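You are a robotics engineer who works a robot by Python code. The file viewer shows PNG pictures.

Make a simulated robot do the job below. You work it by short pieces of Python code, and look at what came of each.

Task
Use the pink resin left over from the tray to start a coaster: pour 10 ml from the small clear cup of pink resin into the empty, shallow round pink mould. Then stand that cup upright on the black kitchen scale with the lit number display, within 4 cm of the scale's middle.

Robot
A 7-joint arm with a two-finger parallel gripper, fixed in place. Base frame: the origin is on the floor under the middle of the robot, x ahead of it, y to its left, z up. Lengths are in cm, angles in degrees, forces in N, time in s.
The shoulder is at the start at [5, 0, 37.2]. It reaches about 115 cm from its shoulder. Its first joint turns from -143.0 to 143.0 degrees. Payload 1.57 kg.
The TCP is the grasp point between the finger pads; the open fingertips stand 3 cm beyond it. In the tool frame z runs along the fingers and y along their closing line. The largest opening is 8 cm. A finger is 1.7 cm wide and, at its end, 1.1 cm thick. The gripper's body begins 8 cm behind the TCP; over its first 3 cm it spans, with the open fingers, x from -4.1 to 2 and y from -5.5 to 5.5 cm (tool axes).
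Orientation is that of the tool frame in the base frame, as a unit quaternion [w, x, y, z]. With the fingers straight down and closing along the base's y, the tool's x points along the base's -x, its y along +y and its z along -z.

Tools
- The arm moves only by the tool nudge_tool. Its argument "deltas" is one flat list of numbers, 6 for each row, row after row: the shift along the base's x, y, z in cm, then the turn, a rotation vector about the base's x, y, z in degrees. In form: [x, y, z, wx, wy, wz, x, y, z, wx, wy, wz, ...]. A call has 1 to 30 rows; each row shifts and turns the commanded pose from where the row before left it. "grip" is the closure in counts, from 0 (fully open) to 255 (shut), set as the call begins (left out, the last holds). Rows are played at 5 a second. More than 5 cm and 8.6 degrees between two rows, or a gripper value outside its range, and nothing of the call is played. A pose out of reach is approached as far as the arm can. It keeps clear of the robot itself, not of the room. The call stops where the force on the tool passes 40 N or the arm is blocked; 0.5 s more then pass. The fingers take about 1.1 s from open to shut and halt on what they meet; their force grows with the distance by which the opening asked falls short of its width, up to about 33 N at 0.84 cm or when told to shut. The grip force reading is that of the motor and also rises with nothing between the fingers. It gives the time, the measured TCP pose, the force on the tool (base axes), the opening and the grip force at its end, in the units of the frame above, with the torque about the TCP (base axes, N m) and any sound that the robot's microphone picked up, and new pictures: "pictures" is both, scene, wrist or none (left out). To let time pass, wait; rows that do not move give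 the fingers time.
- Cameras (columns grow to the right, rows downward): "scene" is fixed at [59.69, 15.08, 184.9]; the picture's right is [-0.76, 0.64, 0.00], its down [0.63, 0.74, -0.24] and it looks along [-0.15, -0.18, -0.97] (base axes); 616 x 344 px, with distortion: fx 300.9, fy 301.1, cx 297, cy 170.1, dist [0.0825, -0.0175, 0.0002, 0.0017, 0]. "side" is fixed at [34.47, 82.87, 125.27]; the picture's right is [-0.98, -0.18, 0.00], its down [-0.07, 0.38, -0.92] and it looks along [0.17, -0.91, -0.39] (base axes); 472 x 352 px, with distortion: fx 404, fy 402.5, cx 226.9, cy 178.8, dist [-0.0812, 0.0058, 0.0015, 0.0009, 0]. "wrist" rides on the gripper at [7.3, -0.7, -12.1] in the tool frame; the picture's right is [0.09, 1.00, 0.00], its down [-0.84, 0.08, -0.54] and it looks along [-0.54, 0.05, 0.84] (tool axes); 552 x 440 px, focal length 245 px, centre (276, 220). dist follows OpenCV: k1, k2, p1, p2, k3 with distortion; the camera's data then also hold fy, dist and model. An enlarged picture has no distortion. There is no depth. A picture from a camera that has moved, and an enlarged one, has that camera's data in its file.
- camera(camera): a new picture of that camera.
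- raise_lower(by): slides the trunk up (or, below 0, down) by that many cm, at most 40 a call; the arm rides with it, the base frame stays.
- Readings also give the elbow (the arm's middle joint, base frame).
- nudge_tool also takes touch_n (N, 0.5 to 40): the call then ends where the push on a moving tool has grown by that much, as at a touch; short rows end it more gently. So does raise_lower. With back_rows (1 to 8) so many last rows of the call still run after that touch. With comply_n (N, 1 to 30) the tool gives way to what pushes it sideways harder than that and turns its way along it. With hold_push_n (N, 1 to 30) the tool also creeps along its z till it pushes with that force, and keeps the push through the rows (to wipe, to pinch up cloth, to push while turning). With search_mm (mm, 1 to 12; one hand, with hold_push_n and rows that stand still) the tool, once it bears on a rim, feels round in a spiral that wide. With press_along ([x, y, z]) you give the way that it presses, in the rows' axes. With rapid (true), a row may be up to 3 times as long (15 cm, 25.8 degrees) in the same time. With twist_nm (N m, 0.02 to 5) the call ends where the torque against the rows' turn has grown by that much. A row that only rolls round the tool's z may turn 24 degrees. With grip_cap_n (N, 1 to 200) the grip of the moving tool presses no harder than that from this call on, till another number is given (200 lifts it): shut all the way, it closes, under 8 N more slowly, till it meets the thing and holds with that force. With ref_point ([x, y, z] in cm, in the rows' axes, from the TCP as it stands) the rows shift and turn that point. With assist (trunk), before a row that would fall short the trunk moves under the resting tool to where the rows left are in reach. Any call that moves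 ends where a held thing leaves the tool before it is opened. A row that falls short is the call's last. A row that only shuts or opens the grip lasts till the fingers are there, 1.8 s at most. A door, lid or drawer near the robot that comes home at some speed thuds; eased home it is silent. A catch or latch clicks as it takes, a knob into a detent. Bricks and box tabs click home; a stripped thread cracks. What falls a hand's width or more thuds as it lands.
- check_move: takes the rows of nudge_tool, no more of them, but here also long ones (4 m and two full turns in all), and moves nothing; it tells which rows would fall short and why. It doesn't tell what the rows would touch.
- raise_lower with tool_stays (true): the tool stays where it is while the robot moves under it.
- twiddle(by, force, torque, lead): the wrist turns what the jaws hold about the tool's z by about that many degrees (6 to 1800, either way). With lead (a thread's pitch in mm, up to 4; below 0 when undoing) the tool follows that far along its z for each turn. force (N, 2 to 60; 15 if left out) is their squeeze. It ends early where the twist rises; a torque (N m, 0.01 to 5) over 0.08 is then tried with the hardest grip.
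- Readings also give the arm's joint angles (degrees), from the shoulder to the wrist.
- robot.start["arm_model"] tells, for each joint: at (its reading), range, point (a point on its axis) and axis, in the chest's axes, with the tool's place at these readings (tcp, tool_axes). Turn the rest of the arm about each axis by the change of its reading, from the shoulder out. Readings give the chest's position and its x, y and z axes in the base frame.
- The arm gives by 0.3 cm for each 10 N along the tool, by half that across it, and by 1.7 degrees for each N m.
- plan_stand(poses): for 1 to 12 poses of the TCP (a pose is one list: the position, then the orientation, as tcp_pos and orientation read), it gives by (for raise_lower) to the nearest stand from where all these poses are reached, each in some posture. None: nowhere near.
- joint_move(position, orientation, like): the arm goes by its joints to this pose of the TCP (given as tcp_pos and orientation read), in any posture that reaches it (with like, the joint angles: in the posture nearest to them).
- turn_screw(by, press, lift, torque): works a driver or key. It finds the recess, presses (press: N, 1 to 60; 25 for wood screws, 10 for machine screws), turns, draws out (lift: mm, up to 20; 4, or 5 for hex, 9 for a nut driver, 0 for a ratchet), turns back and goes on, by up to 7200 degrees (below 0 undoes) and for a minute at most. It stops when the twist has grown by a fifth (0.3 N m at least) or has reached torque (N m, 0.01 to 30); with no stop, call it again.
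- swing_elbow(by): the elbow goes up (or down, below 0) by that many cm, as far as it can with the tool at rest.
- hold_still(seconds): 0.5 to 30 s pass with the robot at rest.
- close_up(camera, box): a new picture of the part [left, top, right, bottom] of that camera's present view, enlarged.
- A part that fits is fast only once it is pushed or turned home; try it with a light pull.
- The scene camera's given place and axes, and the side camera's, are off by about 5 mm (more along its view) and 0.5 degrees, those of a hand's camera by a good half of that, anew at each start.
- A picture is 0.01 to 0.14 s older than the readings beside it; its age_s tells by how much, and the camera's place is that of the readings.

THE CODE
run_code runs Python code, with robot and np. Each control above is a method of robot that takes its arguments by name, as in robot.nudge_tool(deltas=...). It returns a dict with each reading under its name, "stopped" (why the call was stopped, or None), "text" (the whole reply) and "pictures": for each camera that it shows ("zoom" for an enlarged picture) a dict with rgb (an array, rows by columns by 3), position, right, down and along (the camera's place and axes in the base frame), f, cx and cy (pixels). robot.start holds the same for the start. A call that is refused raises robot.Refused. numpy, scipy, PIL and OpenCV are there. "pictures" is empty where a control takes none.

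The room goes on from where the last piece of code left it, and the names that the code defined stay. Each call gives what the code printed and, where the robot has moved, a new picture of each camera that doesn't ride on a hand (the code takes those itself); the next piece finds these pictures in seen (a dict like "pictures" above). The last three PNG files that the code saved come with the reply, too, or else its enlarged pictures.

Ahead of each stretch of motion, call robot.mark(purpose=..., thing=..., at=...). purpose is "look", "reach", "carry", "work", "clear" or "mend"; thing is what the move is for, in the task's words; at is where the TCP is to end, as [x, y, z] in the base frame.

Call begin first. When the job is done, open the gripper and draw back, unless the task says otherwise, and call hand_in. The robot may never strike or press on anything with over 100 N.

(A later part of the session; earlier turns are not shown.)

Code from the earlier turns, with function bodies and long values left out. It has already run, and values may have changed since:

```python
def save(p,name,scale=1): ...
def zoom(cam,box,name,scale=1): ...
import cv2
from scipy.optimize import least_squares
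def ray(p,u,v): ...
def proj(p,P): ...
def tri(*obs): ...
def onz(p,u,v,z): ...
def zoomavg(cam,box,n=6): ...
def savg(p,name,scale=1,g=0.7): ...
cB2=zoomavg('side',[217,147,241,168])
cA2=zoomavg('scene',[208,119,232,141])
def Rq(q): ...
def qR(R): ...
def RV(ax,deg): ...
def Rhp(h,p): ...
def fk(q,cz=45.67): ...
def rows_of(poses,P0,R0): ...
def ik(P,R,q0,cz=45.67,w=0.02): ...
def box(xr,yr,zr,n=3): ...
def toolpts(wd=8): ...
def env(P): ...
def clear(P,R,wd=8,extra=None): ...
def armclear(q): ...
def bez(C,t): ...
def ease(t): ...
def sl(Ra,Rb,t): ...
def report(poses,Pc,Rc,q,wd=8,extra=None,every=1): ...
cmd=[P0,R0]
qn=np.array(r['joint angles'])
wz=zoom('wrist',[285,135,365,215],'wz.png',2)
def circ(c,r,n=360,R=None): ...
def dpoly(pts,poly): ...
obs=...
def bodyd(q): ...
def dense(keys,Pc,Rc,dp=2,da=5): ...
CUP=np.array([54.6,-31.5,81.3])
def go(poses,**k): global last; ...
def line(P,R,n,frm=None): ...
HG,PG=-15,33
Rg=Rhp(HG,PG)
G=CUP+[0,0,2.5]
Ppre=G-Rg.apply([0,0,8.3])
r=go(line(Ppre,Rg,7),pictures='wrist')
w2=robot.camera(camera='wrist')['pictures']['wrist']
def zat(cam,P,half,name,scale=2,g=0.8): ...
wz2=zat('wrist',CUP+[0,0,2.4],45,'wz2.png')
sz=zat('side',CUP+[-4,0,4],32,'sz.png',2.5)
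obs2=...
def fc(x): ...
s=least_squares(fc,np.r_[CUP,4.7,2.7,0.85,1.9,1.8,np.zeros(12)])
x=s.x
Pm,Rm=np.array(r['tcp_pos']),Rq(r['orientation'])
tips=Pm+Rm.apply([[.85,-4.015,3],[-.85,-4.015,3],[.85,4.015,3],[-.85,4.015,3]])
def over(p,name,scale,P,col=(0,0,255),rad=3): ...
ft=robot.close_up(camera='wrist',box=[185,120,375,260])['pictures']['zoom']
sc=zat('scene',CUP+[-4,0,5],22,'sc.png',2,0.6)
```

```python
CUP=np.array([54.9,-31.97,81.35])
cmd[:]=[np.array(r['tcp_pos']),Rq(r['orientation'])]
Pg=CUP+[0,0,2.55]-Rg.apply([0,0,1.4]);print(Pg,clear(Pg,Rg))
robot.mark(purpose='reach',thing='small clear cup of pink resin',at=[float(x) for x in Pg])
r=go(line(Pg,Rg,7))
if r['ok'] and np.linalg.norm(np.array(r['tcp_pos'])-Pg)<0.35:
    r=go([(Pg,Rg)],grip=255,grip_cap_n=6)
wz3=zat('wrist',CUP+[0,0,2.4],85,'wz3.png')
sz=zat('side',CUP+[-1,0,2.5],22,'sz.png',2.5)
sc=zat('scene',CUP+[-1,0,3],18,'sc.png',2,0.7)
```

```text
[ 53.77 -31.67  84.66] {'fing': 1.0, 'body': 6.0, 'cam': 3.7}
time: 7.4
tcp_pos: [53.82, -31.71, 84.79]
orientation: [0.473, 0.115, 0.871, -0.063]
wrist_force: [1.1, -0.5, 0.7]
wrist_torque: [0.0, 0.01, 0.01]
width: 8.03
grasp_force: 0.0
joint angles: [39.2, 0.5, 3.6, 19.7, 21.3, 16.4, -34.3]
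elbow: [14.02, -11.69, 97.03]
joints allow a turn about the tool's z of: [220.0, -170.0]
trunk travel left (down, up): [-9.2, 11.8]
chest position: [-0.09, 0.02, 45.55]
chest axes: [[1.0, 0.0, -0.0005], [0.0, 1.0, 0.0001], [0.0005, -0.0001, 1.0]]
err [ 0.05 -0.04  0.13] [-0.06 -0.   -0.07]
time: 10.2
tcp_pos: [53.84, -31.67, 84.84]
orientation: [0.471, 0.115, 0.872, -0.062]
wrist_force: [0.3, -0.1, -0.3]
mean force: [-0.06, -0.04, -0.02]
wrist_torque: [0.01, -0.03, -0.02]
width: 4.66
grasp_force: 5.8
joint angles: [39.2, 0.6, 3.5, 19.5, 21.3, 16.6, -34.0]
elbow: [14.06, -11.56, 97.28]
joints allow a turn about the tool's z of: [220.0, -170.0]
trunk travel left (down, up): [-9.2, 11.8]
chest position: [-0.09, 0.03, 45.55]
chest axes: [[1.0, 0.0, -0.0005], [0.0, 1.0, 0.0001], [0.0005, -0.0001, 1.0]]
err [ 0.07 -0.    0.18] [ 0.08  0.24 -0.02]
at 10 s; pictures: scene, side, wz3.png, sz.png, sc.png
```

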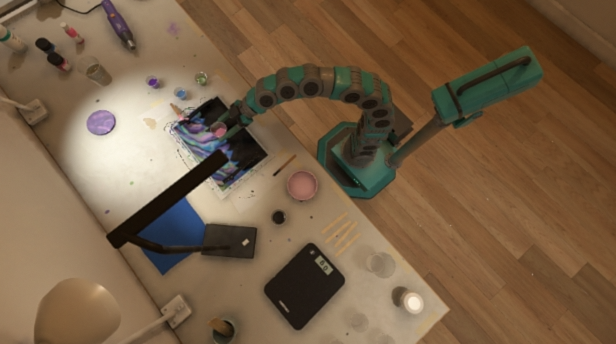

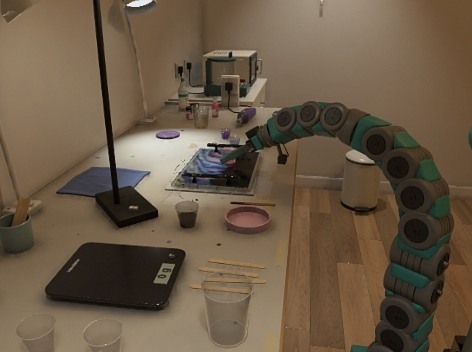

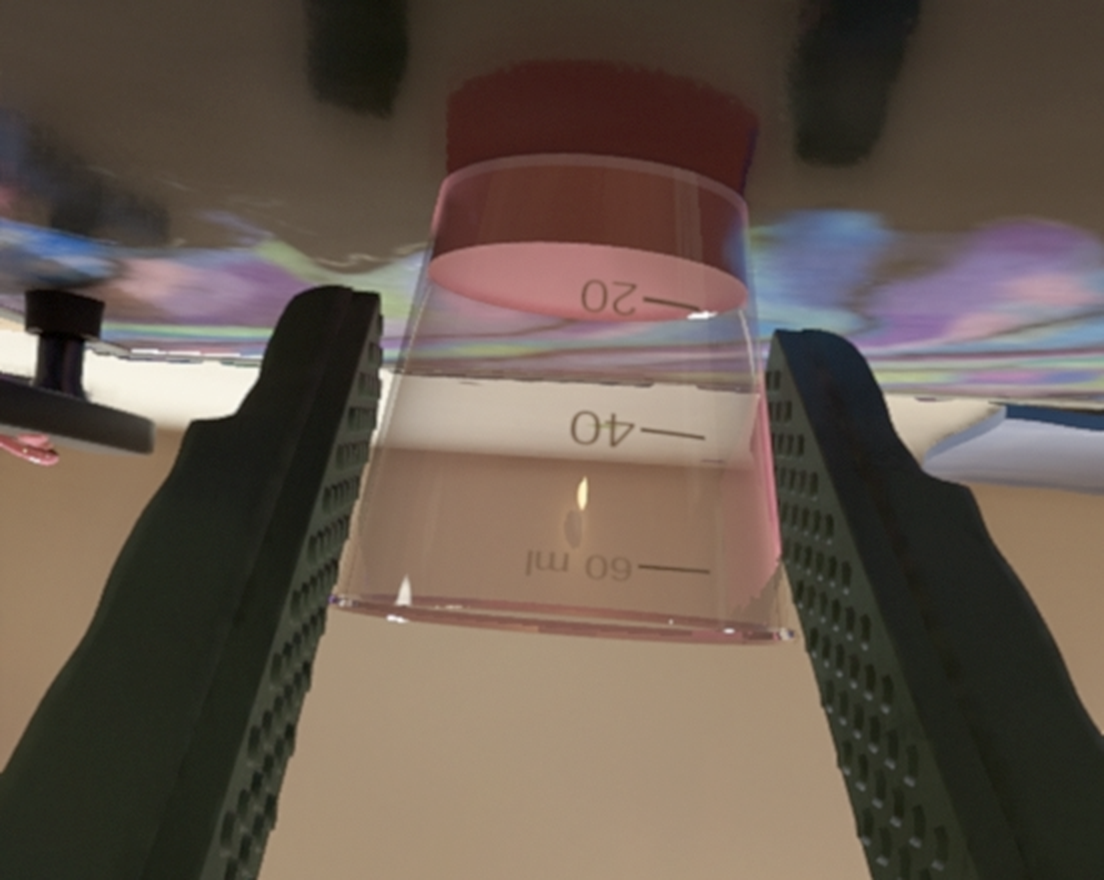

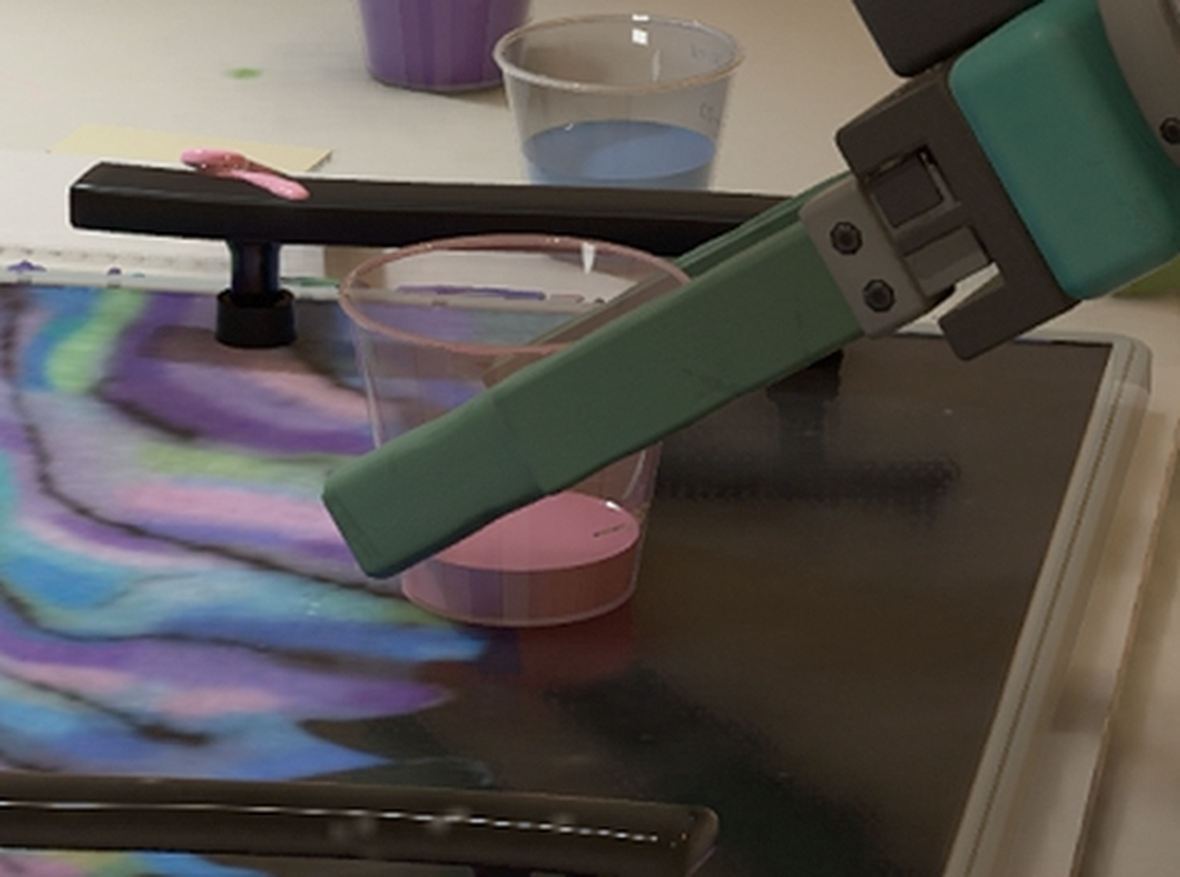

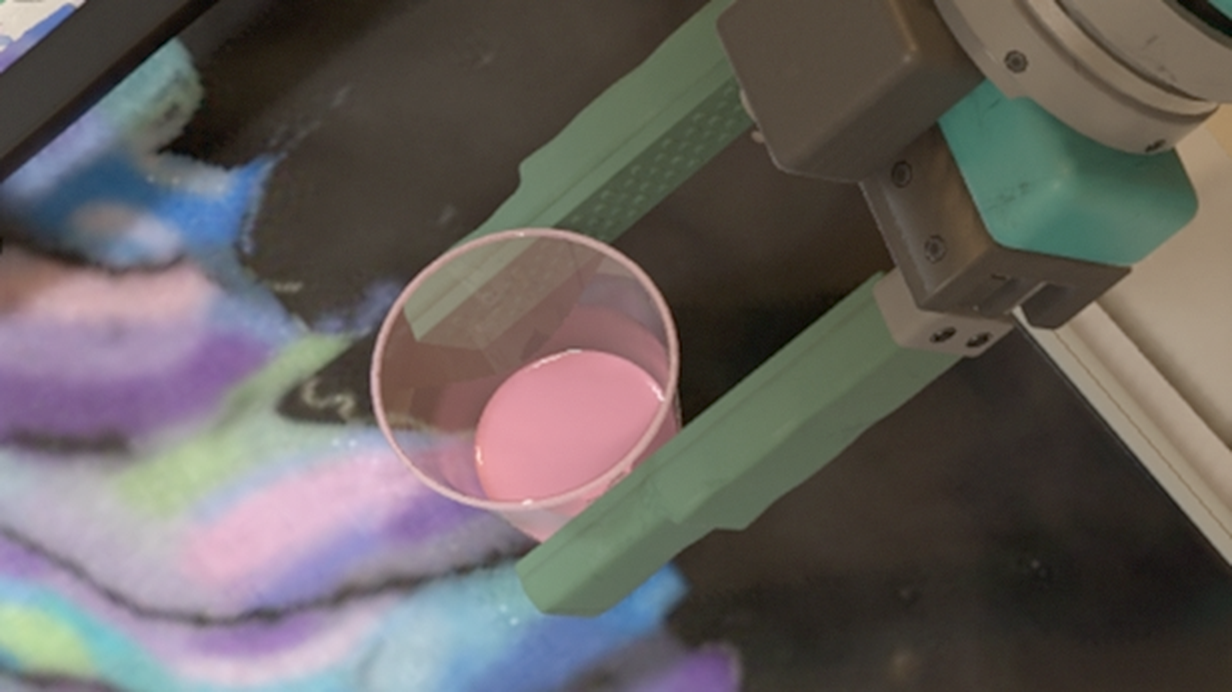

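```python
Pm,Rm=np.array(r['tcp_pos']),Rq(r['orientation']);qn=np.array(r['joint angles'])
Pgrasp,Rgrasp=Pm,Rm
cb_t=Rm.inv().apply(CUP-Pm);ax_t=Rm.inv().apply([0,0,1]);Hc,Rr=4.8,2.72
cup_t=Rm.inv().apply(np.vstack([circ(CUP,1.9,24),circ(CUP+[0,0,Hc],2.78,24)])-Pm)
MOULD=np.array([44.7,1.1,81.55])
gx,gy,gz=np.meshgrid(np.arange(-2.7,2.7,.04),np.arange(-2.7,2.7,.04),np.arange(0.02,4.7,.04));ins=np.hypot(gx,gy)<1.8+gz*(2.6-1.8)/4.7;gx,gz=gx[ins],gz[ins]
def Vt(t): t=np.radians(t);return ((gz-4.7)*np.cos(t)-(gx-2.6)*np.sin(t)<0).sum()*.04**3
print([(t,round(Vt(t),1)) for t in (45,50,55,58,60,62,65,70,75,80)])
def lip_of(R):
    a=R.apply(ax_t);d=np.array([0,0,-1.])+a*a[2];d/=np.linalg.norm(d)
    u=np.r_[a[:2],0];u/=np.linalg.norm(u)
    return R.apply(cb_t+ax_t*Hc)+Rr*d,np.degrees(np.arccos(a[2])),u
HP=30
def pourpose(ro):
    pit=np.interp(ro,[0,70,135],[PG,PG,22]);R=Rhp(HP,pit)*RV([0,0,1],-ro)
    l,t,u=lip_of(R);h=np.interp(ro,[50,75,100,135],[4.6,3.3,2.2,1.8])
    return MOULD-0.7*u+[0,0,h]-l,R
for ro in (55,60,70,80,90,100,110,120,130,135):
    P,R=pourpose(ro);l,t,u=lip_of(R);F=R.apply(toolpts(5.0)['fing'])
    print(ro,P,round(t,1),round(np.degrees(np.arctan2(u[1],u[0]))),clear(P,R,5.0,cup_t),'finger behind lip',round(float(-((F-l)@u).max()),2))
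P1,R1=pourpose(55);n=24;carry=[]
for i in range(1,n+1):
    s_=i/n;t=ease(s_)
    P=bez([cmd[0],cmd[0]+[0,0,11],cmd[0]+[0,6,9],P1+[2,-8,3.5],P1],t)
    R=Rhp(HG+(HP-HG)*ease(np.clip((s_-.12)/.68,0,1)),PG)*RV([0,0,1],-55*ease(np.clip((s_-.55)/.45,0,1)))
    carry.append((P,R))
q=report(carry,*cmd,qn,5.0,cup_t)
pour=[pourpose(ro) for ro in np.arange(60,136,5)]
q2=report(pour,P1,R1,q,5.0,cup_t,every=3)
q=qn;o=[]
for P,R in carry+pour: q,e=ik(P,R,q,w=0.01);o.append(bodyd(q))
print(o)
print(robot.check_move(deltas=rows_of(carry,*cmd))['text']);print(robot.check_move(deltas=rows_of(carry[1::2]+pour,*cmd))['text'])
```

```text
[(45, np.float64(28.7)), (50, np.float64(22.6)), (55, np.float64(16.9)), (58, np.float64(13.7)), (60, np.float64(11.9)), (62, np.float64(10.1)), (65, np.float64(7.6)), (70, np.float64(4.2)), (75, np.float64(1.5)), (80, np.float64(0.0))]
55 [46.66 -2.26 87.11] 45.5 136 {'fing': 1.0, 'body': 7.0, 'cam': 8.1, 'cup': 1.6} finger behind lip -2.33
60 [46.7  -2.15 87.09] 49.5 138 {'fing': 0.9, 'body': 6.9, 'cam': 8.6, 'cup': 1.6} finger behind lip -2.4
70 [46.75 -1.88 87.01] 57.4 141 {'fing': 0.7, 'body': 6.8, 'cam': 9.5, 'cup': 1.7} finger behind lip -2.57
80 [46.74 -1.54 86.95] 65.9 146 {'fing': 0.7, 'body': 6.5, 'cam': 10.3, 'cup': 1.9} finger behind lip -2.91
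90 [46.63 -1.19 86.9 ] 74.3 150 {'fing': 0.7, 'body': 6.4, 'cam': 11.2, 'cup': 2.2} finger behind lip -3.24
100 [46.44 -0.84 86.79] 82.6 154 {'fing': 0.5, 'body': 5.4, 'cam': 12.1, 'cup': 2.2} finger behind lip -3.59
110 [46.17 -0.5  86.95] 90.8 158 {'fing': 0.7, 'body': 4.9, 'cam': 13.3, 'cup': 2.1} finger behind lip -4.1
120 [45.85 -0.18 87.06] 98.8 163 {'fing': 1.0, 'body': 4.5, 'cam': 14.1, 'cup': 2.0} finger behind lip -5.49
130 [45.49  0.09 87.09] 106.4 168 {'fing': 1.3, 'body': 4.2, 'cam': 14.8, 'cup': 1.9} finger behind lip -6.79
135 [45.3   0.22 87.09] 110.1 171 {'fing': 1.5, 'body': 4.1, 'cam': 15.2, 'cup': 1.8} finger behind lip -7.4
n 24 max step 2.65 8.24
0 [ 53.77 -31.67  84.88] [ 39.   1.   4.  20.  21.  16. -34.] 0.0 {'fing': 1.2, 'body': 6.3, 'cam': 3.9, 'cup': 0.1} 16.9
1 [ 53.77 -31.65  85.5 ] [ 39.   1.   3.  19.  21.  17. -34.] 0.0 {'fing': 1.9, 'body': 6.9, 'cam': 4.5, 'cup': 0.7} 17.5
2 [ 53.76 -31.6   86.41] [ 40.   1.   3.  19.  21.  17. -33.] 0.0 {'fing': 2.8, 'body': 7.8, 'cam': 5.4, 'cup': 1.6} 18.4
3 [ 53.76 -31.46  87.51] [ 40.   1.   3.  18.  22.  18. -33.] 0.0 {'fing': 3.9, 'body': 8.9, 'cam': 6.5, 'cup': 2.7} 19.5
4 [ 53.74 -31.2   88.68] [ 39.   1.   3.  17.  22.  19. -33.] 0.0 {'fing': 5.0, 'body': 10.1, 'cam': 7.7, 'cup': 3.9} 20.7
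5 [ 53.7  -30.75  89.81] [ 39.   2.   4.  16.  22.  21. -34.] 0.0 {'fing': 6.2, 'body': 11.2, 'cam': 8.8, 'cup': 5.0} 21.8
6 [ 53.61 -30.06  90.81] [ 38.   2.   5.  15.  22.  22. -35.] 0.0 {'fing': 7.2, 'body': 12.2, 'cam': 9.8, 'cup': 6.0} 22.8
7 [ 53.47 -29.1   91.61] [ 37.   2.   5.  14.  22.  23. -37.] 0.0 {'fing': 8.0, 'body': 13.0, 'cam': 10.6, 'cup': 6.8} 23.6
8 [ 53.25 -27.83  92.18] [ 36.   2.   6.  14.  23.  24. -39.] 0.0 {'fing': 8.5, 'body': 15.2, 'cam': 11.2, 'cup': 7.4} 24.2
9 [ 52.95 -26.25  92.49] [ 34.   2.   7.  14.  24.  25. -41.] 0.0 {'fing': 8.8, 'body': 15.5, 'cam': 11.5, 'cup': 7.7} 24.5
10 [ 52.54 -24.37  92.57] [ 33.   2.   8.  14.  24.  26. -44.] 0.0 {'fing': 8.9, 'body': 15.5, 'cam': 11.6, 'cup': 7.8} 24.6
11 [ 52.05 -22.23  92.43] [ 32.   1.   8.  14.  25.  26. -46.] 0.0 {'fing': 5.8, 'body': 15.4, 'cam': 11.4, 'cup': 7.6} 24.4
12 [ 51.47 -19.88  92.11] [ 30.   1.   9.  15.  25.  27. -48.] 0.0 {'fing': 5.5, 'body': 15.1, 'cam': 11.1, 'cup': 4.3} 24.1
13 [ 50.82 -17.41  91.64] [ 29.   0.   9.  15.  25.  27. -51.] 0.0 {'fing': 6.4, 'body': 14.6, 'cam': 10.6, 'cup': 3.8} 23.7
14 [ 50.15 -14.9   91.08] [ 27.  -1.  10.  16.  25.  27. -55.] 0.0 {'fing': 4.6, 'body': 13.7, 'cam': 10.0, 'cup': 3.3} 23.1
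15 [ 49.47 -12.46  90.47] [ 25.  -1.  10.  17.  24.  26. -61.] 0.0 {'fing': 5.1, 'body': 12.7, 'cam': 9.4, 'cup': 5.9} 22.5
16 [ 48.83 -10.17  89.84] [ 22.  -2.  11.  18.  23.  26. -68.] 0.0 {'fing': 7.0, 'body': 11.6, 'cam': 8.8, 'cup': 6.3} 21.9
17 [48.25 -8.1  89.22] [ 20.  -3.  11.  19.  22.  25. -75.] 0.0 {'fing': 5.5, 'body': 10.5, 'cam': 8.3, 'cup': 5.6} 21.3
18 [47.75 -6.31 88.64] [ 18.  -4.  11.  20.  20.  24. -81.] 0.0 {'fing': 3.3, 'body': 9.5, 'cam': 8.1, 'cup': 4.9} 20.8
19 [47.34 -4.84 88.13] [ 16.  -4.  11.  21.  18.  23. -87.] 0.0 {'fing': 2.5, 'body': 8.6, 'cam': 7.9, 'cup': 4.4} 20.3
20 [47.03 -3.71 87.71] [ 14.  -5.  12.  22.  17.  22. -92.] 0.0 {'fing': 1.9, 'body': 7.9, 'cam': 7.9, 'cup': 2.1} 20.0
21 [46.82 -2.9  87.39] [ 13.  -5.  12.  22.  15.  22. -96.] 0.0 {'fing': 1.4, 'body': 7.4, 'cam': 8.0, 'cup': 1.8} 19.7
22 [46.7  -2.42 87.18] [ 12.  -6.  12.  22.  14.  22. -99.] 0.0 {'fing': 1.1, 'body': 7.1, 'cam': 8.1, 'cup': 1.7} 19.5
23 [46.66 -2.26 87.11] [  11.   -6.   12.   22.   14.   21. -100.] 0.0 {'fing': 1.0, 'body': 7.0, 'cam': 8.1, 'cup': 1.6} 19.4
n 16 max step 0.23 5.07
0 [46.7  -2.15 87.09] [  10.   -6.   13.   22.   12.   21. -103.] 0.0 {'fing': 0.9, 'body': 6.9, 'cam': 8.6, 'cup': 1.6} 19.4
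3 [46.76 -1.71 86.97] [   7.   -6.   14.   23.    7.   20. -115.] 0.0 {'fing': 0.7, 'body': 6.6, 'cam': 9.9, 'cup': 1.8} 19.0
6 [46.63 -1.19 86.9 ] [   4.   -7.   16.   23.    2.   19. -127.] 0.0 {'fing': 0.7, 'body': 6.4, 'cam': 11.2, 'cup': 2.2} 18.3
9 [46.31 -0.67 86.88] [   2.   -8.   19.   24.   -4.   17. -139.] 0.0 {'fing': 0.6, 'body': 5.1, 'cam': 12.7, 'cup': 2.1} 17.6
12 [45.85 -0.18 87.06] [   0.   -9.   21.   25.  -11.   16. -150.] 0.0 {'fing': 1.0, 'body': 4.5, 'cam': 14.1, 'cup': 2.0} 17.2
15 [45.3   0.22 87.09] [  -0.  -10.   23.   26.  -18.   15. -160.] 0.0 {'fing': 1.5, 'body': 4.1, 'cam': 15.2, 'cup': 1.8} 16.7
[16.7, 16.7, 16.7, 16.7, 16.7, 16.7, 16.7, 16.7, 16.7, 16.7, 16.7, 16.7, 16.7, 16.7, 16.4, 16.0, 15.6, 15.2, 15.0, 14.8, 14.7, 14.6, 14.6, 14.6, 14.7, 14.7, 14.8, 14.8, 14.8, 14.9, 14.9, 14.9, 14.9, 15.0, 15.0, 15.1, 15.1, 15.2, 15.2, 15.2]
every row is in reach
every row is in reach
at 10 s; pictures: scene, side
```

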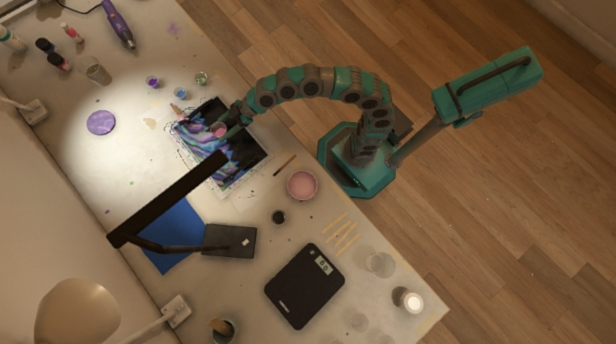

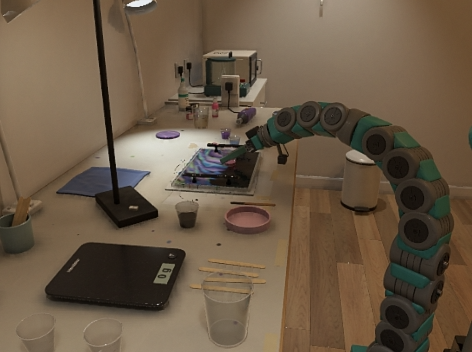

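```python
FD=np.vstack([box((-.85,.85),(s*2.4,s*3.7),(0,3),12) for s in(1,-1)]+[box((-1.0,1.0),(s*2.4,s*4.1),(-8,0),22) for s in(1,-1)])
def Rpour(th,ph,h):
    R=RV([-np.sin(np.radians(ph)),np.cos(np.radians(ph)),0],th)*Rhp(0,PG)
    z=R.apply([0,0,1]);return RV([0,0,1],h-np.degrees(np.arctan2(z[1],z[0])))*R
def gap(R,v):
    l,t,u=lip_of(R);tt=np.sqrt(2*np.linspace(0,7,70)/981);S_=l+np.outer(tt*v,u)+np.outer(-490.5*tt**2,[0,0,1])
    return round(float(np.linalg.norm(S_[:,None]-R.apply(FD)[None],axis=2).min()),2)
for ph in (70,55,45):
    for th in (45,60,70,80,90,105,120):
        R=Rpour(th,ph,30);l,t,u=lip_of(R)
        print(ph,th,'pitch',round(-np.degrees(np.arcsin(R.apply([0,0,1])[2]))),'dir',round(np.degrees(np.arctan2(u[1],u[0]))),[gap(R,v) for v in(-5,0,15,30)],'low',(R.apply(FD)[:,2].min()-l[2]).round(1),(R.apply(cup_t)[:,2].min()-l[2]).round(1))
```

```text
70 45 pitch 36 dir 133 [0.17, 0.46, 1.32, 1.36] low -3.4 -2.8
70 60 pitch 31 dir 143 [0.67, 0.94, 1.36, 1.36] low -2.8 -1.7
70 70 pitch 27 dir 148 [0.95, 1.2, 1.36, 1.36] low -2.3 -0.9
70 80 pitch 22 dir 152 [1.19, 1.36, 1.36, 1.36] low -1.8 -0.0
70 90 pitch 17 dir 155 [1.31, 1.36, 1.36, 1.36] low -1.4 -0.0
70 105 pitch 8 dir 158 [1.35, 1.37, 1.37, 1.37] low -0.8 -0.0
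70 120 pitch -1 dir 158 [1.37, 1.37, 1.37, 1.37] low -0.8 -0.0
55 45 pitch 46 dir 124 [0.58, 0.83, 1.71, 1.71] low -3.2 -2.8
55 60 pitch 44 dir 139 [1.07, 1.37, 1.72, 1.72] low -2.6 -1.7
55 70 pitch 40 dir 147 [1.42, 1.7, 1.72, 1.72] low -2.1 -0.9
55 80 pitch 35 dir 154 [1.65, 1.72, 1.72, 1.72] low -1.8 -0.0
55 90 pitch 29 dir 159 [1.68, 1.72, 1.72, 1.72] low -1.4 -0.0
55 105 pitch 19 dir 164 [1.71, 1.72, 1.72, 1.72] low -0.8 -0.0
55 120 pitch 8 dir 166 [1.72, 1.72, 1.72, 1.72] low -0.1 -0.0
45 45 pitch 54 dir 117 [1.06, 1.32, 1.96, 1.96] low -3.0 -2.8
45 60 pitch 52 dir 137 [1.5, 1.76, 1.97, 1.97] low -2.3 -1.7
45 70 pitch 48 dir 148 [1.76, 1.95, 1.97, 1.97] low -1.9 -0.9
45 80 pitch 43 dir 156 [1.88, 1.97, 1.97, 1.97] low -1.6 -0.1
45 90 pitch 36 dir 163 [1.93, 1.97, 1.97, 1.97] low -1.2 -0.1
45 105 pitch 26 dir 169 [1.96, 1.97, 1.97, 1.97] low -0.6 -0.1
45 120 pitch 14 dir 173 [1.97, 1.97, 1.97, 1.97] low 0.0 -0.1
at 10 s; pictures: none, as the robot has not moved
```

```python
HP=27
def pourpose(th):
    R=Rpour(th,np.interp(th,[60,115],[60,45]),HP)
    l,t,u=lip_of(R);h=np.interp(th,[45,60,90,115],[5.0,4.2,2.8,2.1])
    return MOULD-0.7*u+[0,0,h]-l,R
T1=48
P1,R1=pourpose(T1);n=24;carry=[]
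for i in range(1,n+1):
    s_=i/n;t=ease(s_)
    P=bez([cmd[0],cmd[0]+[0,0,10.5],cmd[0]+[0,6,8.5],P1+[2,-8,3.5],P1],t)
    carry.append((P,Rpour(T1*ease(np.clip((s_-.52)/.48,0,1)),60,HG+(HP-HG)*ease(np.clip((s_-.12)/.68,0,1)))))
q=report(carry,*cmd,qn,5.0,cup_t,every=2)
pour=[pourpose(t) for t in np.linspace(52,115,16)]
q2=report(pour,P1,R1,q,5.0,cup_t,every=3)
q=qn;o=[]
for P,R in carry+pour: q,e=ik(P,R,q,w=0.01);o.append(bodyd(q))
print(min(o),[gap(R,0) for P,R in pour])
print(robot.check_move(deltas=rows_of(carry,*cmd))['text']);print(robot.check_move(deltas=rows_of(carry[1::2]+pour,*cmd))['text'])
```

```text
n 24 max step 2.61 8.94
0 [ 53.77 -31.67  84.87] [ 39.   1.   4.  20.  21.  16. -34.] 0.0 {'fing': 1.2, 'body': 6.3, 'cam': 3.9, 'cup': 0.1} 16.9
2 [ 53.76 -31.6   86.33] [ 40.   1.   3.  19.  21.  17. -33.] 0.0 {'fing': 2.7, 'body': 7.7, 'cam': 5.3, 'cup': 1.5} 18.3
4 [ 53.74 -31.2   88.5 ] [ 39.   1.   3.  17.  22.  19. -33.] 0.0 {'fing': 4.9, 'body': 9.9, 'cam': 7.5, 'cup': 3.7} 20.5
6 [ 53.6  -30.07  90.54] [ 38.   2.   4.  15.  22.  22. -35.] 0.0 {'fing': 6.9, 'body': 11.9, 'cam': 9.6, 'cup': 5.8} 22.6
8 [ 53.21 -27.86  91.91] [ 36.   2.   6.  14.  23.  24. -39.] 0.0 {'fing': 8.3, 'body': 14.9, 'cam': 10.9, 'cup': 7.1} 23.9
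10 [ 52.45 -24.44  92.42] [ 33.   2.   7.  14.  24.  25. -43.] 0.0 {'fing': 8.8, 'body': 15.4, 'cam': 11.4, 'cup': 7.6} 24.4
12 [ 51.3  -20.    92.16] [ 31.   1.   8.  15.  25.  26. -47.] 0.0 {'fing': 5.5, 'body': 15.1, 'cam': 11.2, 'cup': 4.4} 24.2
14 [ 49.89 -15.09  91.4 ] [ 28.  -0.   8.  16.  24.  28. -54.] 0.0 {'fing': 4.9, 'body': 14.3, 'cam': 11.1, 'cup': 3.6} 24.3
16 [ 48.5  -10.41  90.4 ] [ 24.  -1.   7.  16.  23.  29. -65.] 0.0 {'fing': 7.3, 'body': 13.0, 'cam': 11.2, 'cup': 6.7} 24.5
18 [47.36 -6.59 89.37] [ 19.  -2.   7.  17.  20.  29. -79.] 0.0 {'fing': 3.8, 'body': 11.6, 'cam': 11.3, 'cup': 5.4} 24.3
20 [46.63 -4.01 88.51] [ 15.  -3.   7.  18.  17.  27. -91.] 0.0 {'fing': 2.5, 'body': 10.3, 'cam': 11.5, 'cup': 2.8} 23.6
22 [46.29 -2.72 88.  ] [ 13.  -4.   7.  19.  15.  26. -99.] 0.0 {'fing': 1.8, 'body': 9.5, 'cam': 11.5, 'cup': 2.3} 23.0
23 [46.25 -2.56 87.93] [  12.   -4.    7.   19.   15.   26. -100.] 0.0 {'fing': 1.7, 'body': 9.4, 'cam': 11.6, 'cup': 2.3} 22.9
n 16 max step 0.28 5.55
0 [46.4  -2.37 87.93] [  11.   -4.    8.   19.   14.   26. -104.] 0.0 {'fing': 1.7, 'body': 9.2, 'cam': 11.9, 'cup': 2.4} 22.7
3 [46.63 -1.73 87.93] [   7.   -5.   10.   20.    9.   24. -118.] 0.0 {'fing': 1.6, 'body': 8.8, 'cam': 13.0, 'cup': 2.7} 21.9
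6 [46.56 -1.09 87.9 ] [   3.   -6.   12.   21.    4.   22. -131.] 0.0 {'fing': 1.6, 'body': 8.0, 'cam': 14.3, 'cup': 3.2} 21.1
9 [46.22 -0.51 87.74] [   1.   -7.   14.   23.   -1.   19. -143.] 0.0 {'fing': 1.5, 'body': 6.5, 'cam': 15.3, 'cup': 2.8} 19.8
12 [45.66 -0.06 87.64] [   1.   -9.   18.   25.   -8.   16. -154.] 0.0 {'fing': 1.7, 'body': 5.1, 'cam': 15.5, 'cup': 2.4} 18.2
15 [44.96  0.24 87.37] [   5.  -10.   24.   28.  -15.   12. -164.] 0.0 {'fing': 2.0, 'body': 3.7, 'cam': 14.9, 'cup': 2.1} 16.3
14.6 [0.91, 1.08, 1.24, 1.42, 1.59, 1.68, 1.71, 1.74, 1.76, 1.79, 1.82, 1.85, 1.88, 1.91, 1.94, 1.97]
every row is in reach
every row is in reach
at 10 s; pictures: scene, side
```

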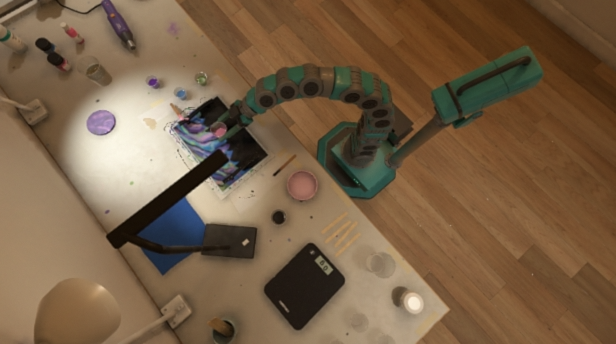

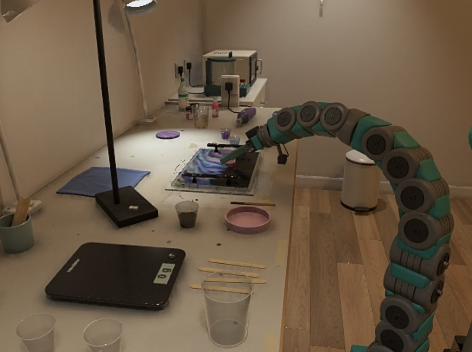

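```python
n=28;carry=[]
for i in range(1,n+1):
    s_=i/n;t=ease(s_)
    P=bez([cmd[0],cmd[0]+[0,0,10.5],cmd[0]+[0,6,8.5],P1+[2,-8,3.5],P1],t)
    carry.append((P,Rpour(T1*ease(np.clip((s_-.55)/.45,0,1)),60,HG+(HP-HG)*ease(np.clip((s_-.12)/.66,0,1)))))
report(carry,*cmd,qn,5.0,cup_t,every=40)
robot.mark(purpose='carry',thing='small clear cup of pink resin',at=[float(x) for x in P1])
r=go(carry)
def look():
    Pm,Rm=np.array(last['tcp_pos']),Rq(last['orientation']);c=Pm+Rm.apply(cb_t+ax_t*2.4)
    return zat('wrist',c,85,'wz4.png'),zat('side',MOULD+[0,0,3],36,'sz.png',2.5),zat('scene',MOULD+[0,-1,3],24,'sc.png',2,0.8)
wz4,sz,sc=look()
```

```text
n 28 max step 2.23 7.7
0 [ 53.77 -31.67  84.82] [ 39.   1.   4.  20.  21.  16. -34.] 0.0 {'fing': 1.2, 'body': 6.2, 'cam': 3.8, 'cup': 0.0} 16.8
27 [46.25 -2.56 87.93] [  12.   -4.    7.   19.   15.   26. -100.] 0.0 {'fing': 1.7, 'body': 9.4, 'cam': 11.6, 'cup': 2.3} 22.9
time: 16.2
tcp_pos: [46.27, -2.49, 87.93]
orientation: [0.385, -0.635, 0.659, -0.117]
wrist_force: [0.8, 0.4, -0.4]
wrist_torque: [-0.02, 0.02, 0.01]
width: 4.66
grasp_force: 5.3
joint angles: [13.5, -4.1, 6.7, 19.2, 17.1, 26.2, -100.5]
elbow: [6.69, -7.0, 99.09]
joints allow a turn about the tool's z of: [150.0, -130.0]
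trunk travel left (down, up): [-9.2, 11.8]
chest position: [-0.11, 0.06, 45.52]
chest axes: [[1.0, 0.0, 0.0], [0.0, 1.0, -0.0006], [0.0, 0.0006, 1.0]]
err [0.02 0.07 0.  ] [0.01 0.   0.02]
at 16 s; pictures: scene, side, wz4.png, sz.png, sc.png
```

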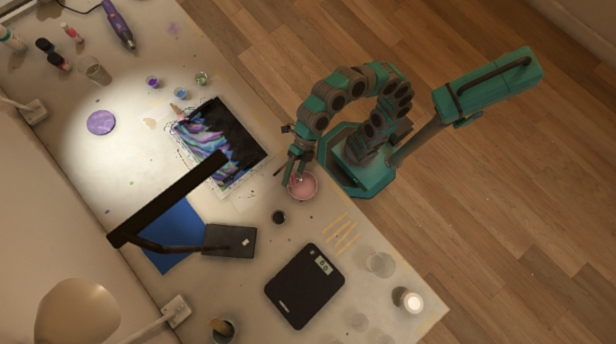

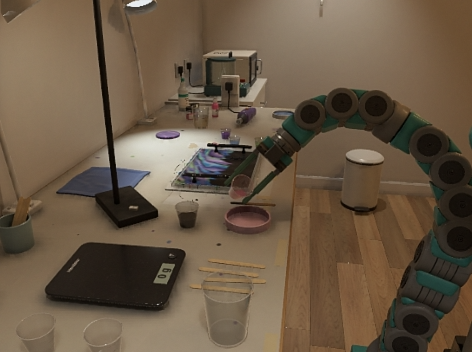

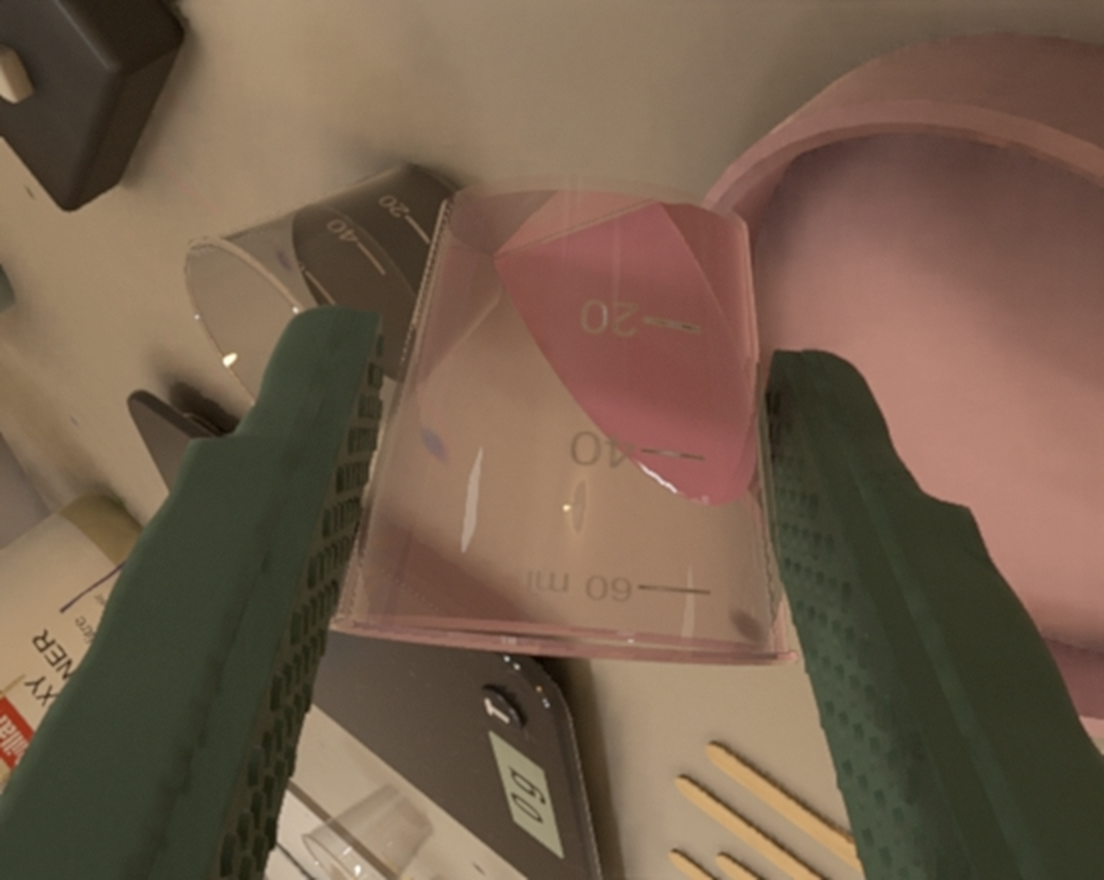

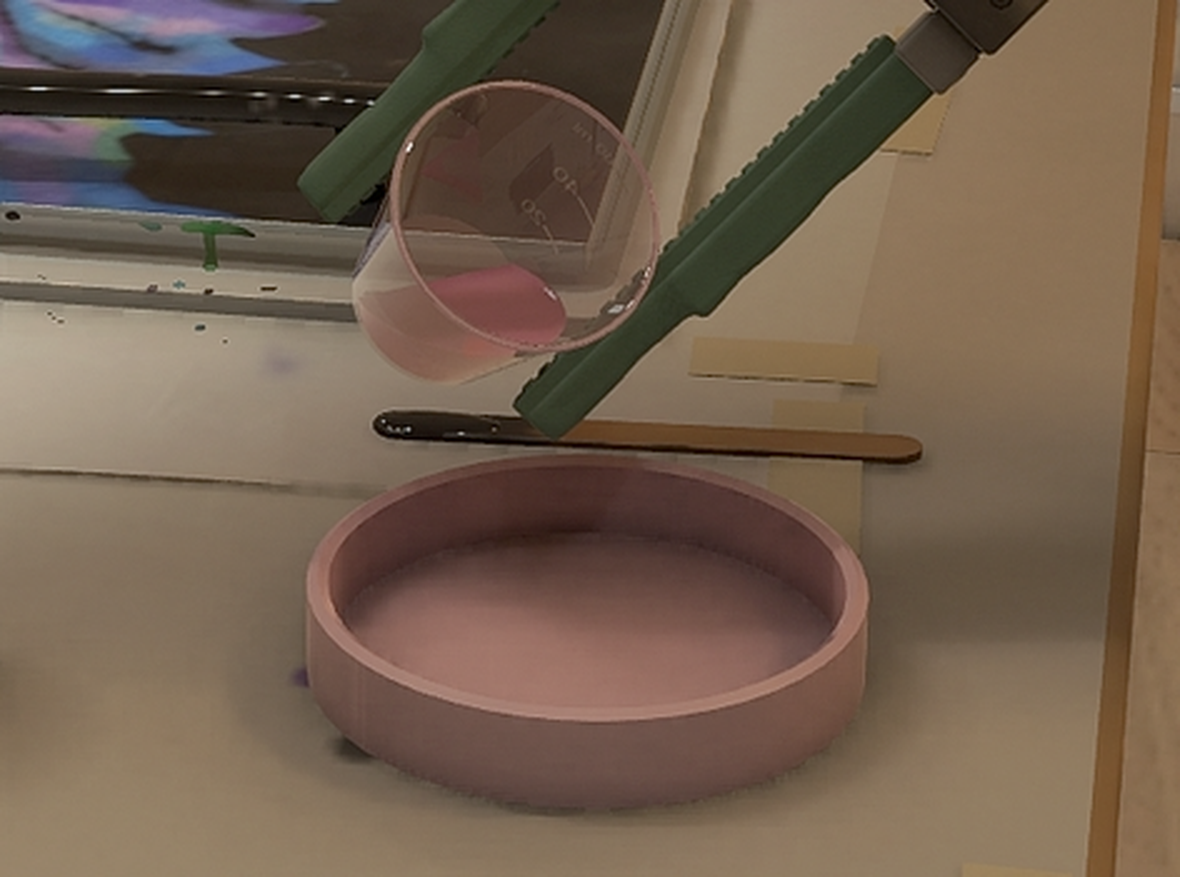

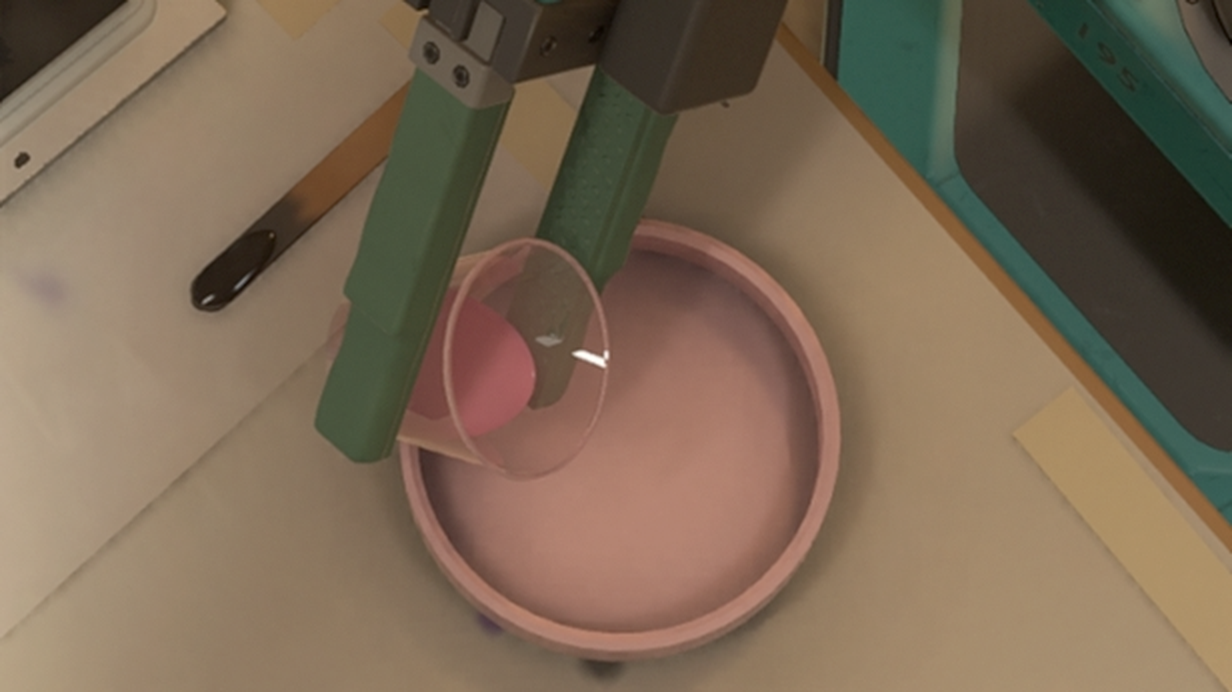

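```python
def Vh(t,h): t=np.radians(t);return ((gz-h)*np.cos(t)-(gx-(1.8+h*.8/4.7))*np.sin(t)<0).sum()*.04**3
print([(h,round(Vh(48,h),1)) for h in (2.8,3.0,3.2,3.4,3.6)])
Pm,Rm=np.array(r['tcp_pos']),Rq(r['orientation']);qn=np.array(r['joint angles'])
Rc=Rm*Rgrasp.inv();cb=Pm+Rm.apply(cb_t);a=Rc.apply([0,0,1]);d=np.array([0,0,-1.])+a*a[2];d/=np.linalg.norm(d)
ob=[('rim',[(338,624),(790,656),(560,647)]),('bot',[(570,186),(450,203),(745,226),(660,196),(500,190)])]
def f(x):
    res=[]
    for k,pts in ob:
        h,r_={'rim':(4.77,2.69),'bot':(0.1,1.81)}[k];pl=proj(wz4,circ(cb+x+a*h,r_,360,Rc))*2
        if k=='bot': res+=list(dpoly(np.array(pts,float),pl))
        else: res+=list(pl[pl[:,0].argmin()]-pts[0])+list(pl[pl[:,0].argmax()]-pts[1])
    return res
s=least_squares(f,np.zeros(3));print(s.x,s.fun)
for h in (2.8,3.0,3.2,3.4,3.6): print(h,proj(wz4,cb+s.x+a*(h+.1)+d*(1.8+h*.8/4.7))*2)
```

```text
[(2.8, np.float64(7.5)), (3.0, np.float64(8.9)), (3.2, np.float64(10.3)), (3.4, np.float64(11.9)), (3.6, np.float64(13.6))]
[-0.33 -0.29 -0.09] [-7.09 -5.25  7.92 -1.69  0.83  2.79  3.35  0.37  0.7 ]
2.8 [[725.75 495.72]]
3.0 [[726.64 511.72]]
3.2 [[727.53 527.69]]
3.4 [[728.41 543.63]]
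3.6 [[729.29 559.54]]
at 16 s; pictures: none, as the robot has not moved
```

```python
ths=np.r_[50,53,56,58.5,np.arange(60.5,85,1.7),87,90,93.5,97,100.5,104,107,109,110]
pour=[pourpose(t) for t in ths]
report(pour,*cmd,qn,5.0,cup_t,every=40)
c=robot.check_move(deltas=rows_of(pour,*cmd));print(c['text'])
if 'every row' in c['text']:
    robot.mark(purpose='work',thing='pour the pink resin into the round pink mould',at=[float(x) for x in pour[-1][0]])
    r=go(pour)
    wz4,sz,sc=look()
```

```text
n 28 max step 0.21 4.11
0 [46.33 -2.46 87.93] [  13.   -4.    7.   19.   16.   26. -103.] 0.0 {'fing': 1.7, 'body': 9.3, 'cam': 11.7, 'cup': 2.3} 22.8
27 [45.25  0.14 87.5 ] [   3.  -10.   21.   27.  -10.   14. -161.] 0.0 {'fing': 1.9, 'body': 4.3, 'cam': 15.2, 'cup': 2.2} 17.1
every row is in reach
time: 22.8
tcp_pos: [45.22, 0.2, 87.64]
orientation: [-0.341, 0.811, -0.142, 0.453]
wrist_force: [0.5, 0.1, -0.7]
wrist_torque: [0.02, -0.02, -0.04]
width: 4.66
grasp_force: 5.7
joint angles: [0.3, -10.0, 22.4, 26.6, -17.7, 13.9, -155.6]
elbow: [1.5, -16.09, 91.51]
joints allow a turn about the tool's z of: [180.0, -50.0]
trunk travel left (down, up): [-9.2, 11.8]
chest position: [-0.13, 0.04, 45.54]
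chest axes: [[1.0, 0.0, 0.0004], [0.0, 1.0, -0.0002], [-0.0004, 0.0002, 1.0]]
err [-0.03  0.06  0.14] [ 0.16  0.02 -0.02]
at 24 s; pictures: scene, side, wz4.png, sz.png, sc.png
```

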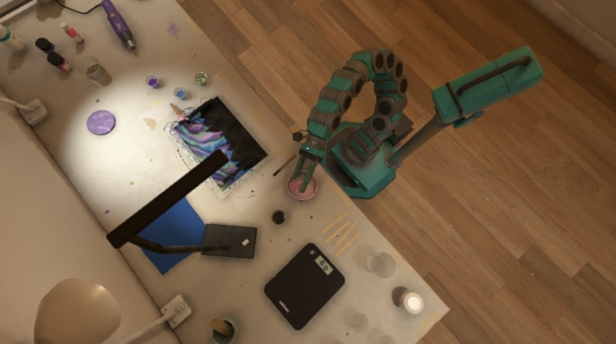

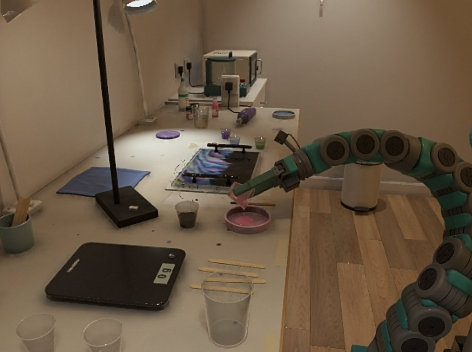

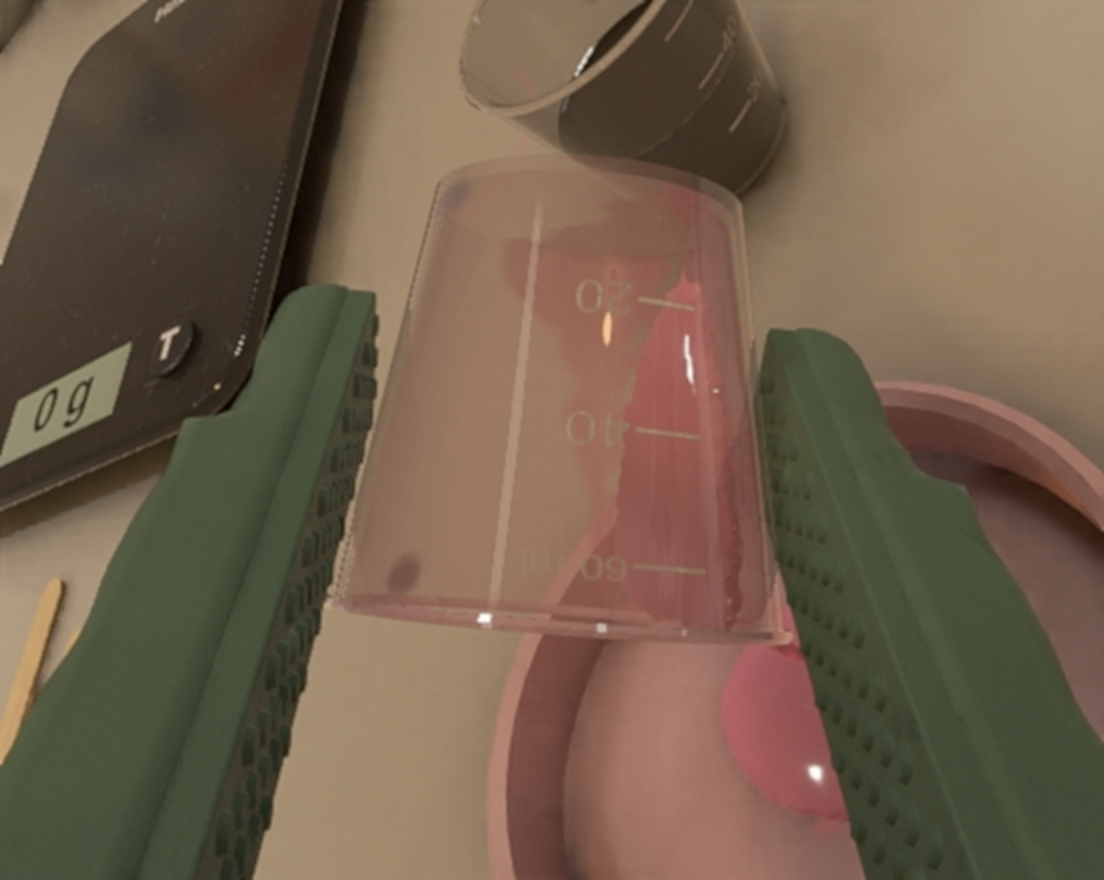

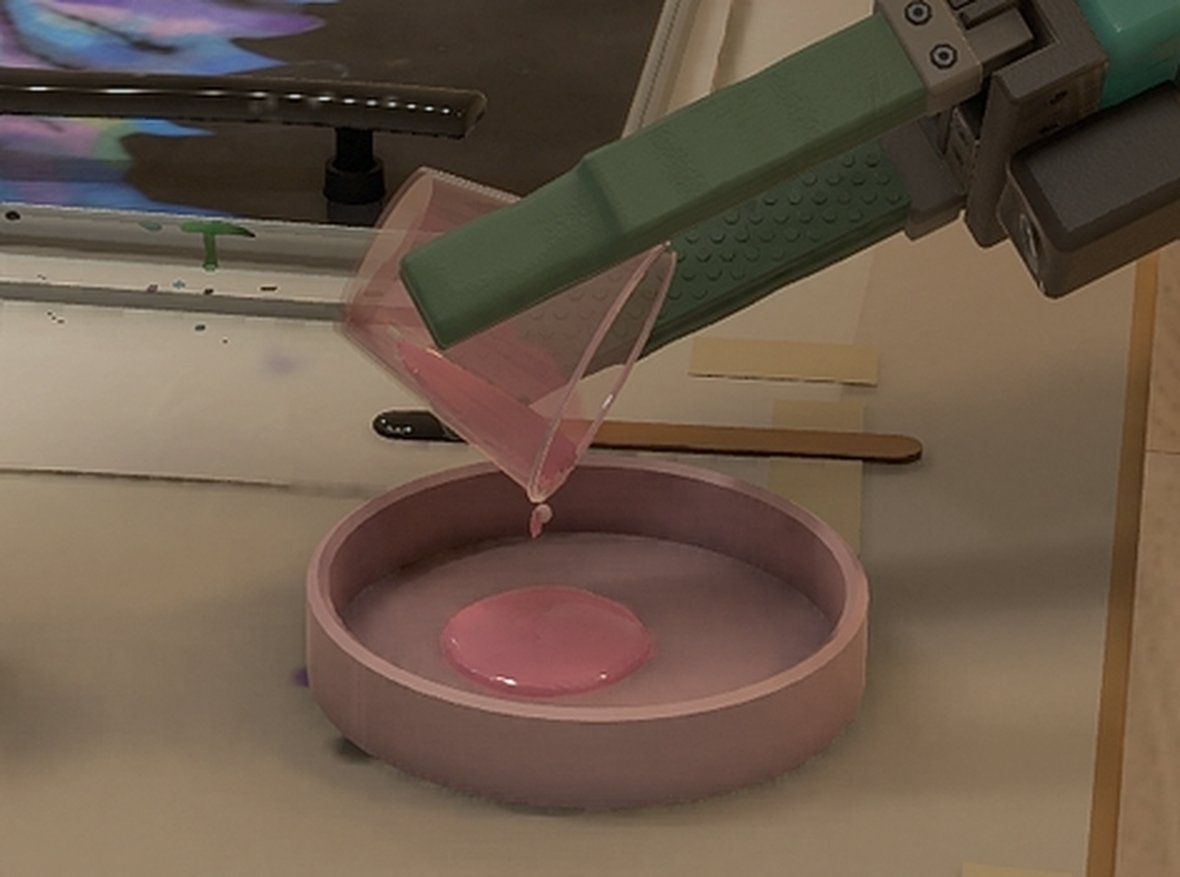

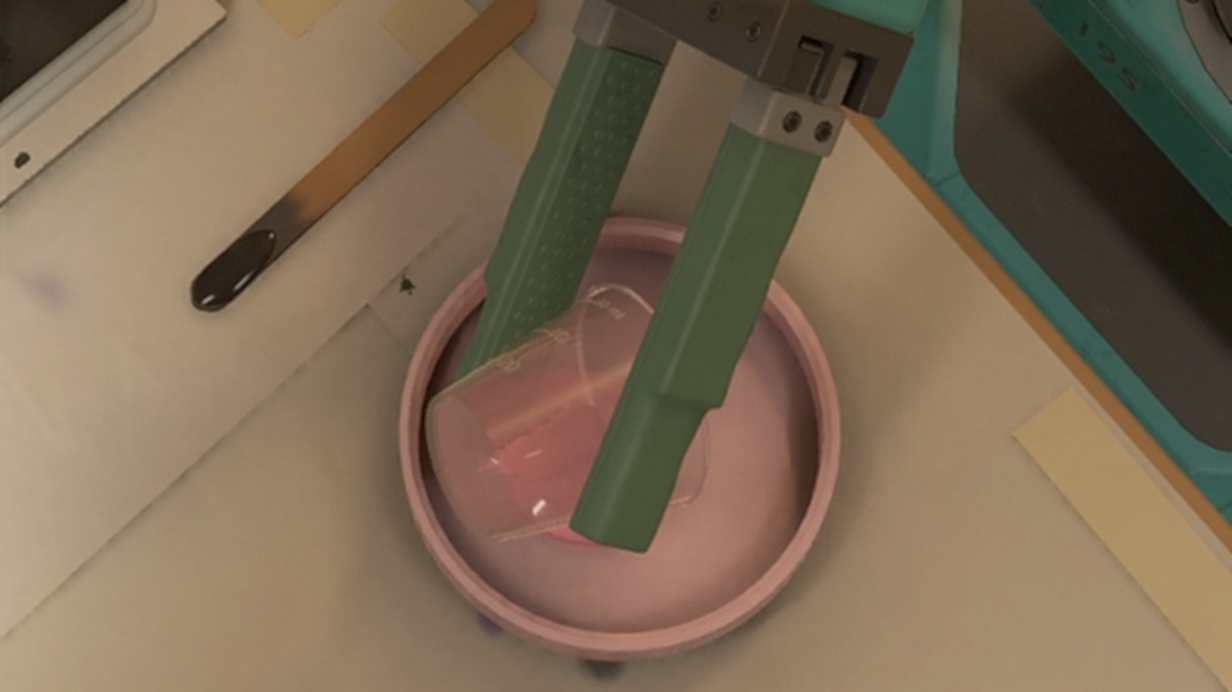

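```python
r=robot.hold_still(seconds=10);last=r;print(r['time'],r['width'])
wz4,sz,sc=look()
```

```text
34.1 4.66
at 34 s; pictures: scene, side, wz4.png, sz.png, sc.png
```

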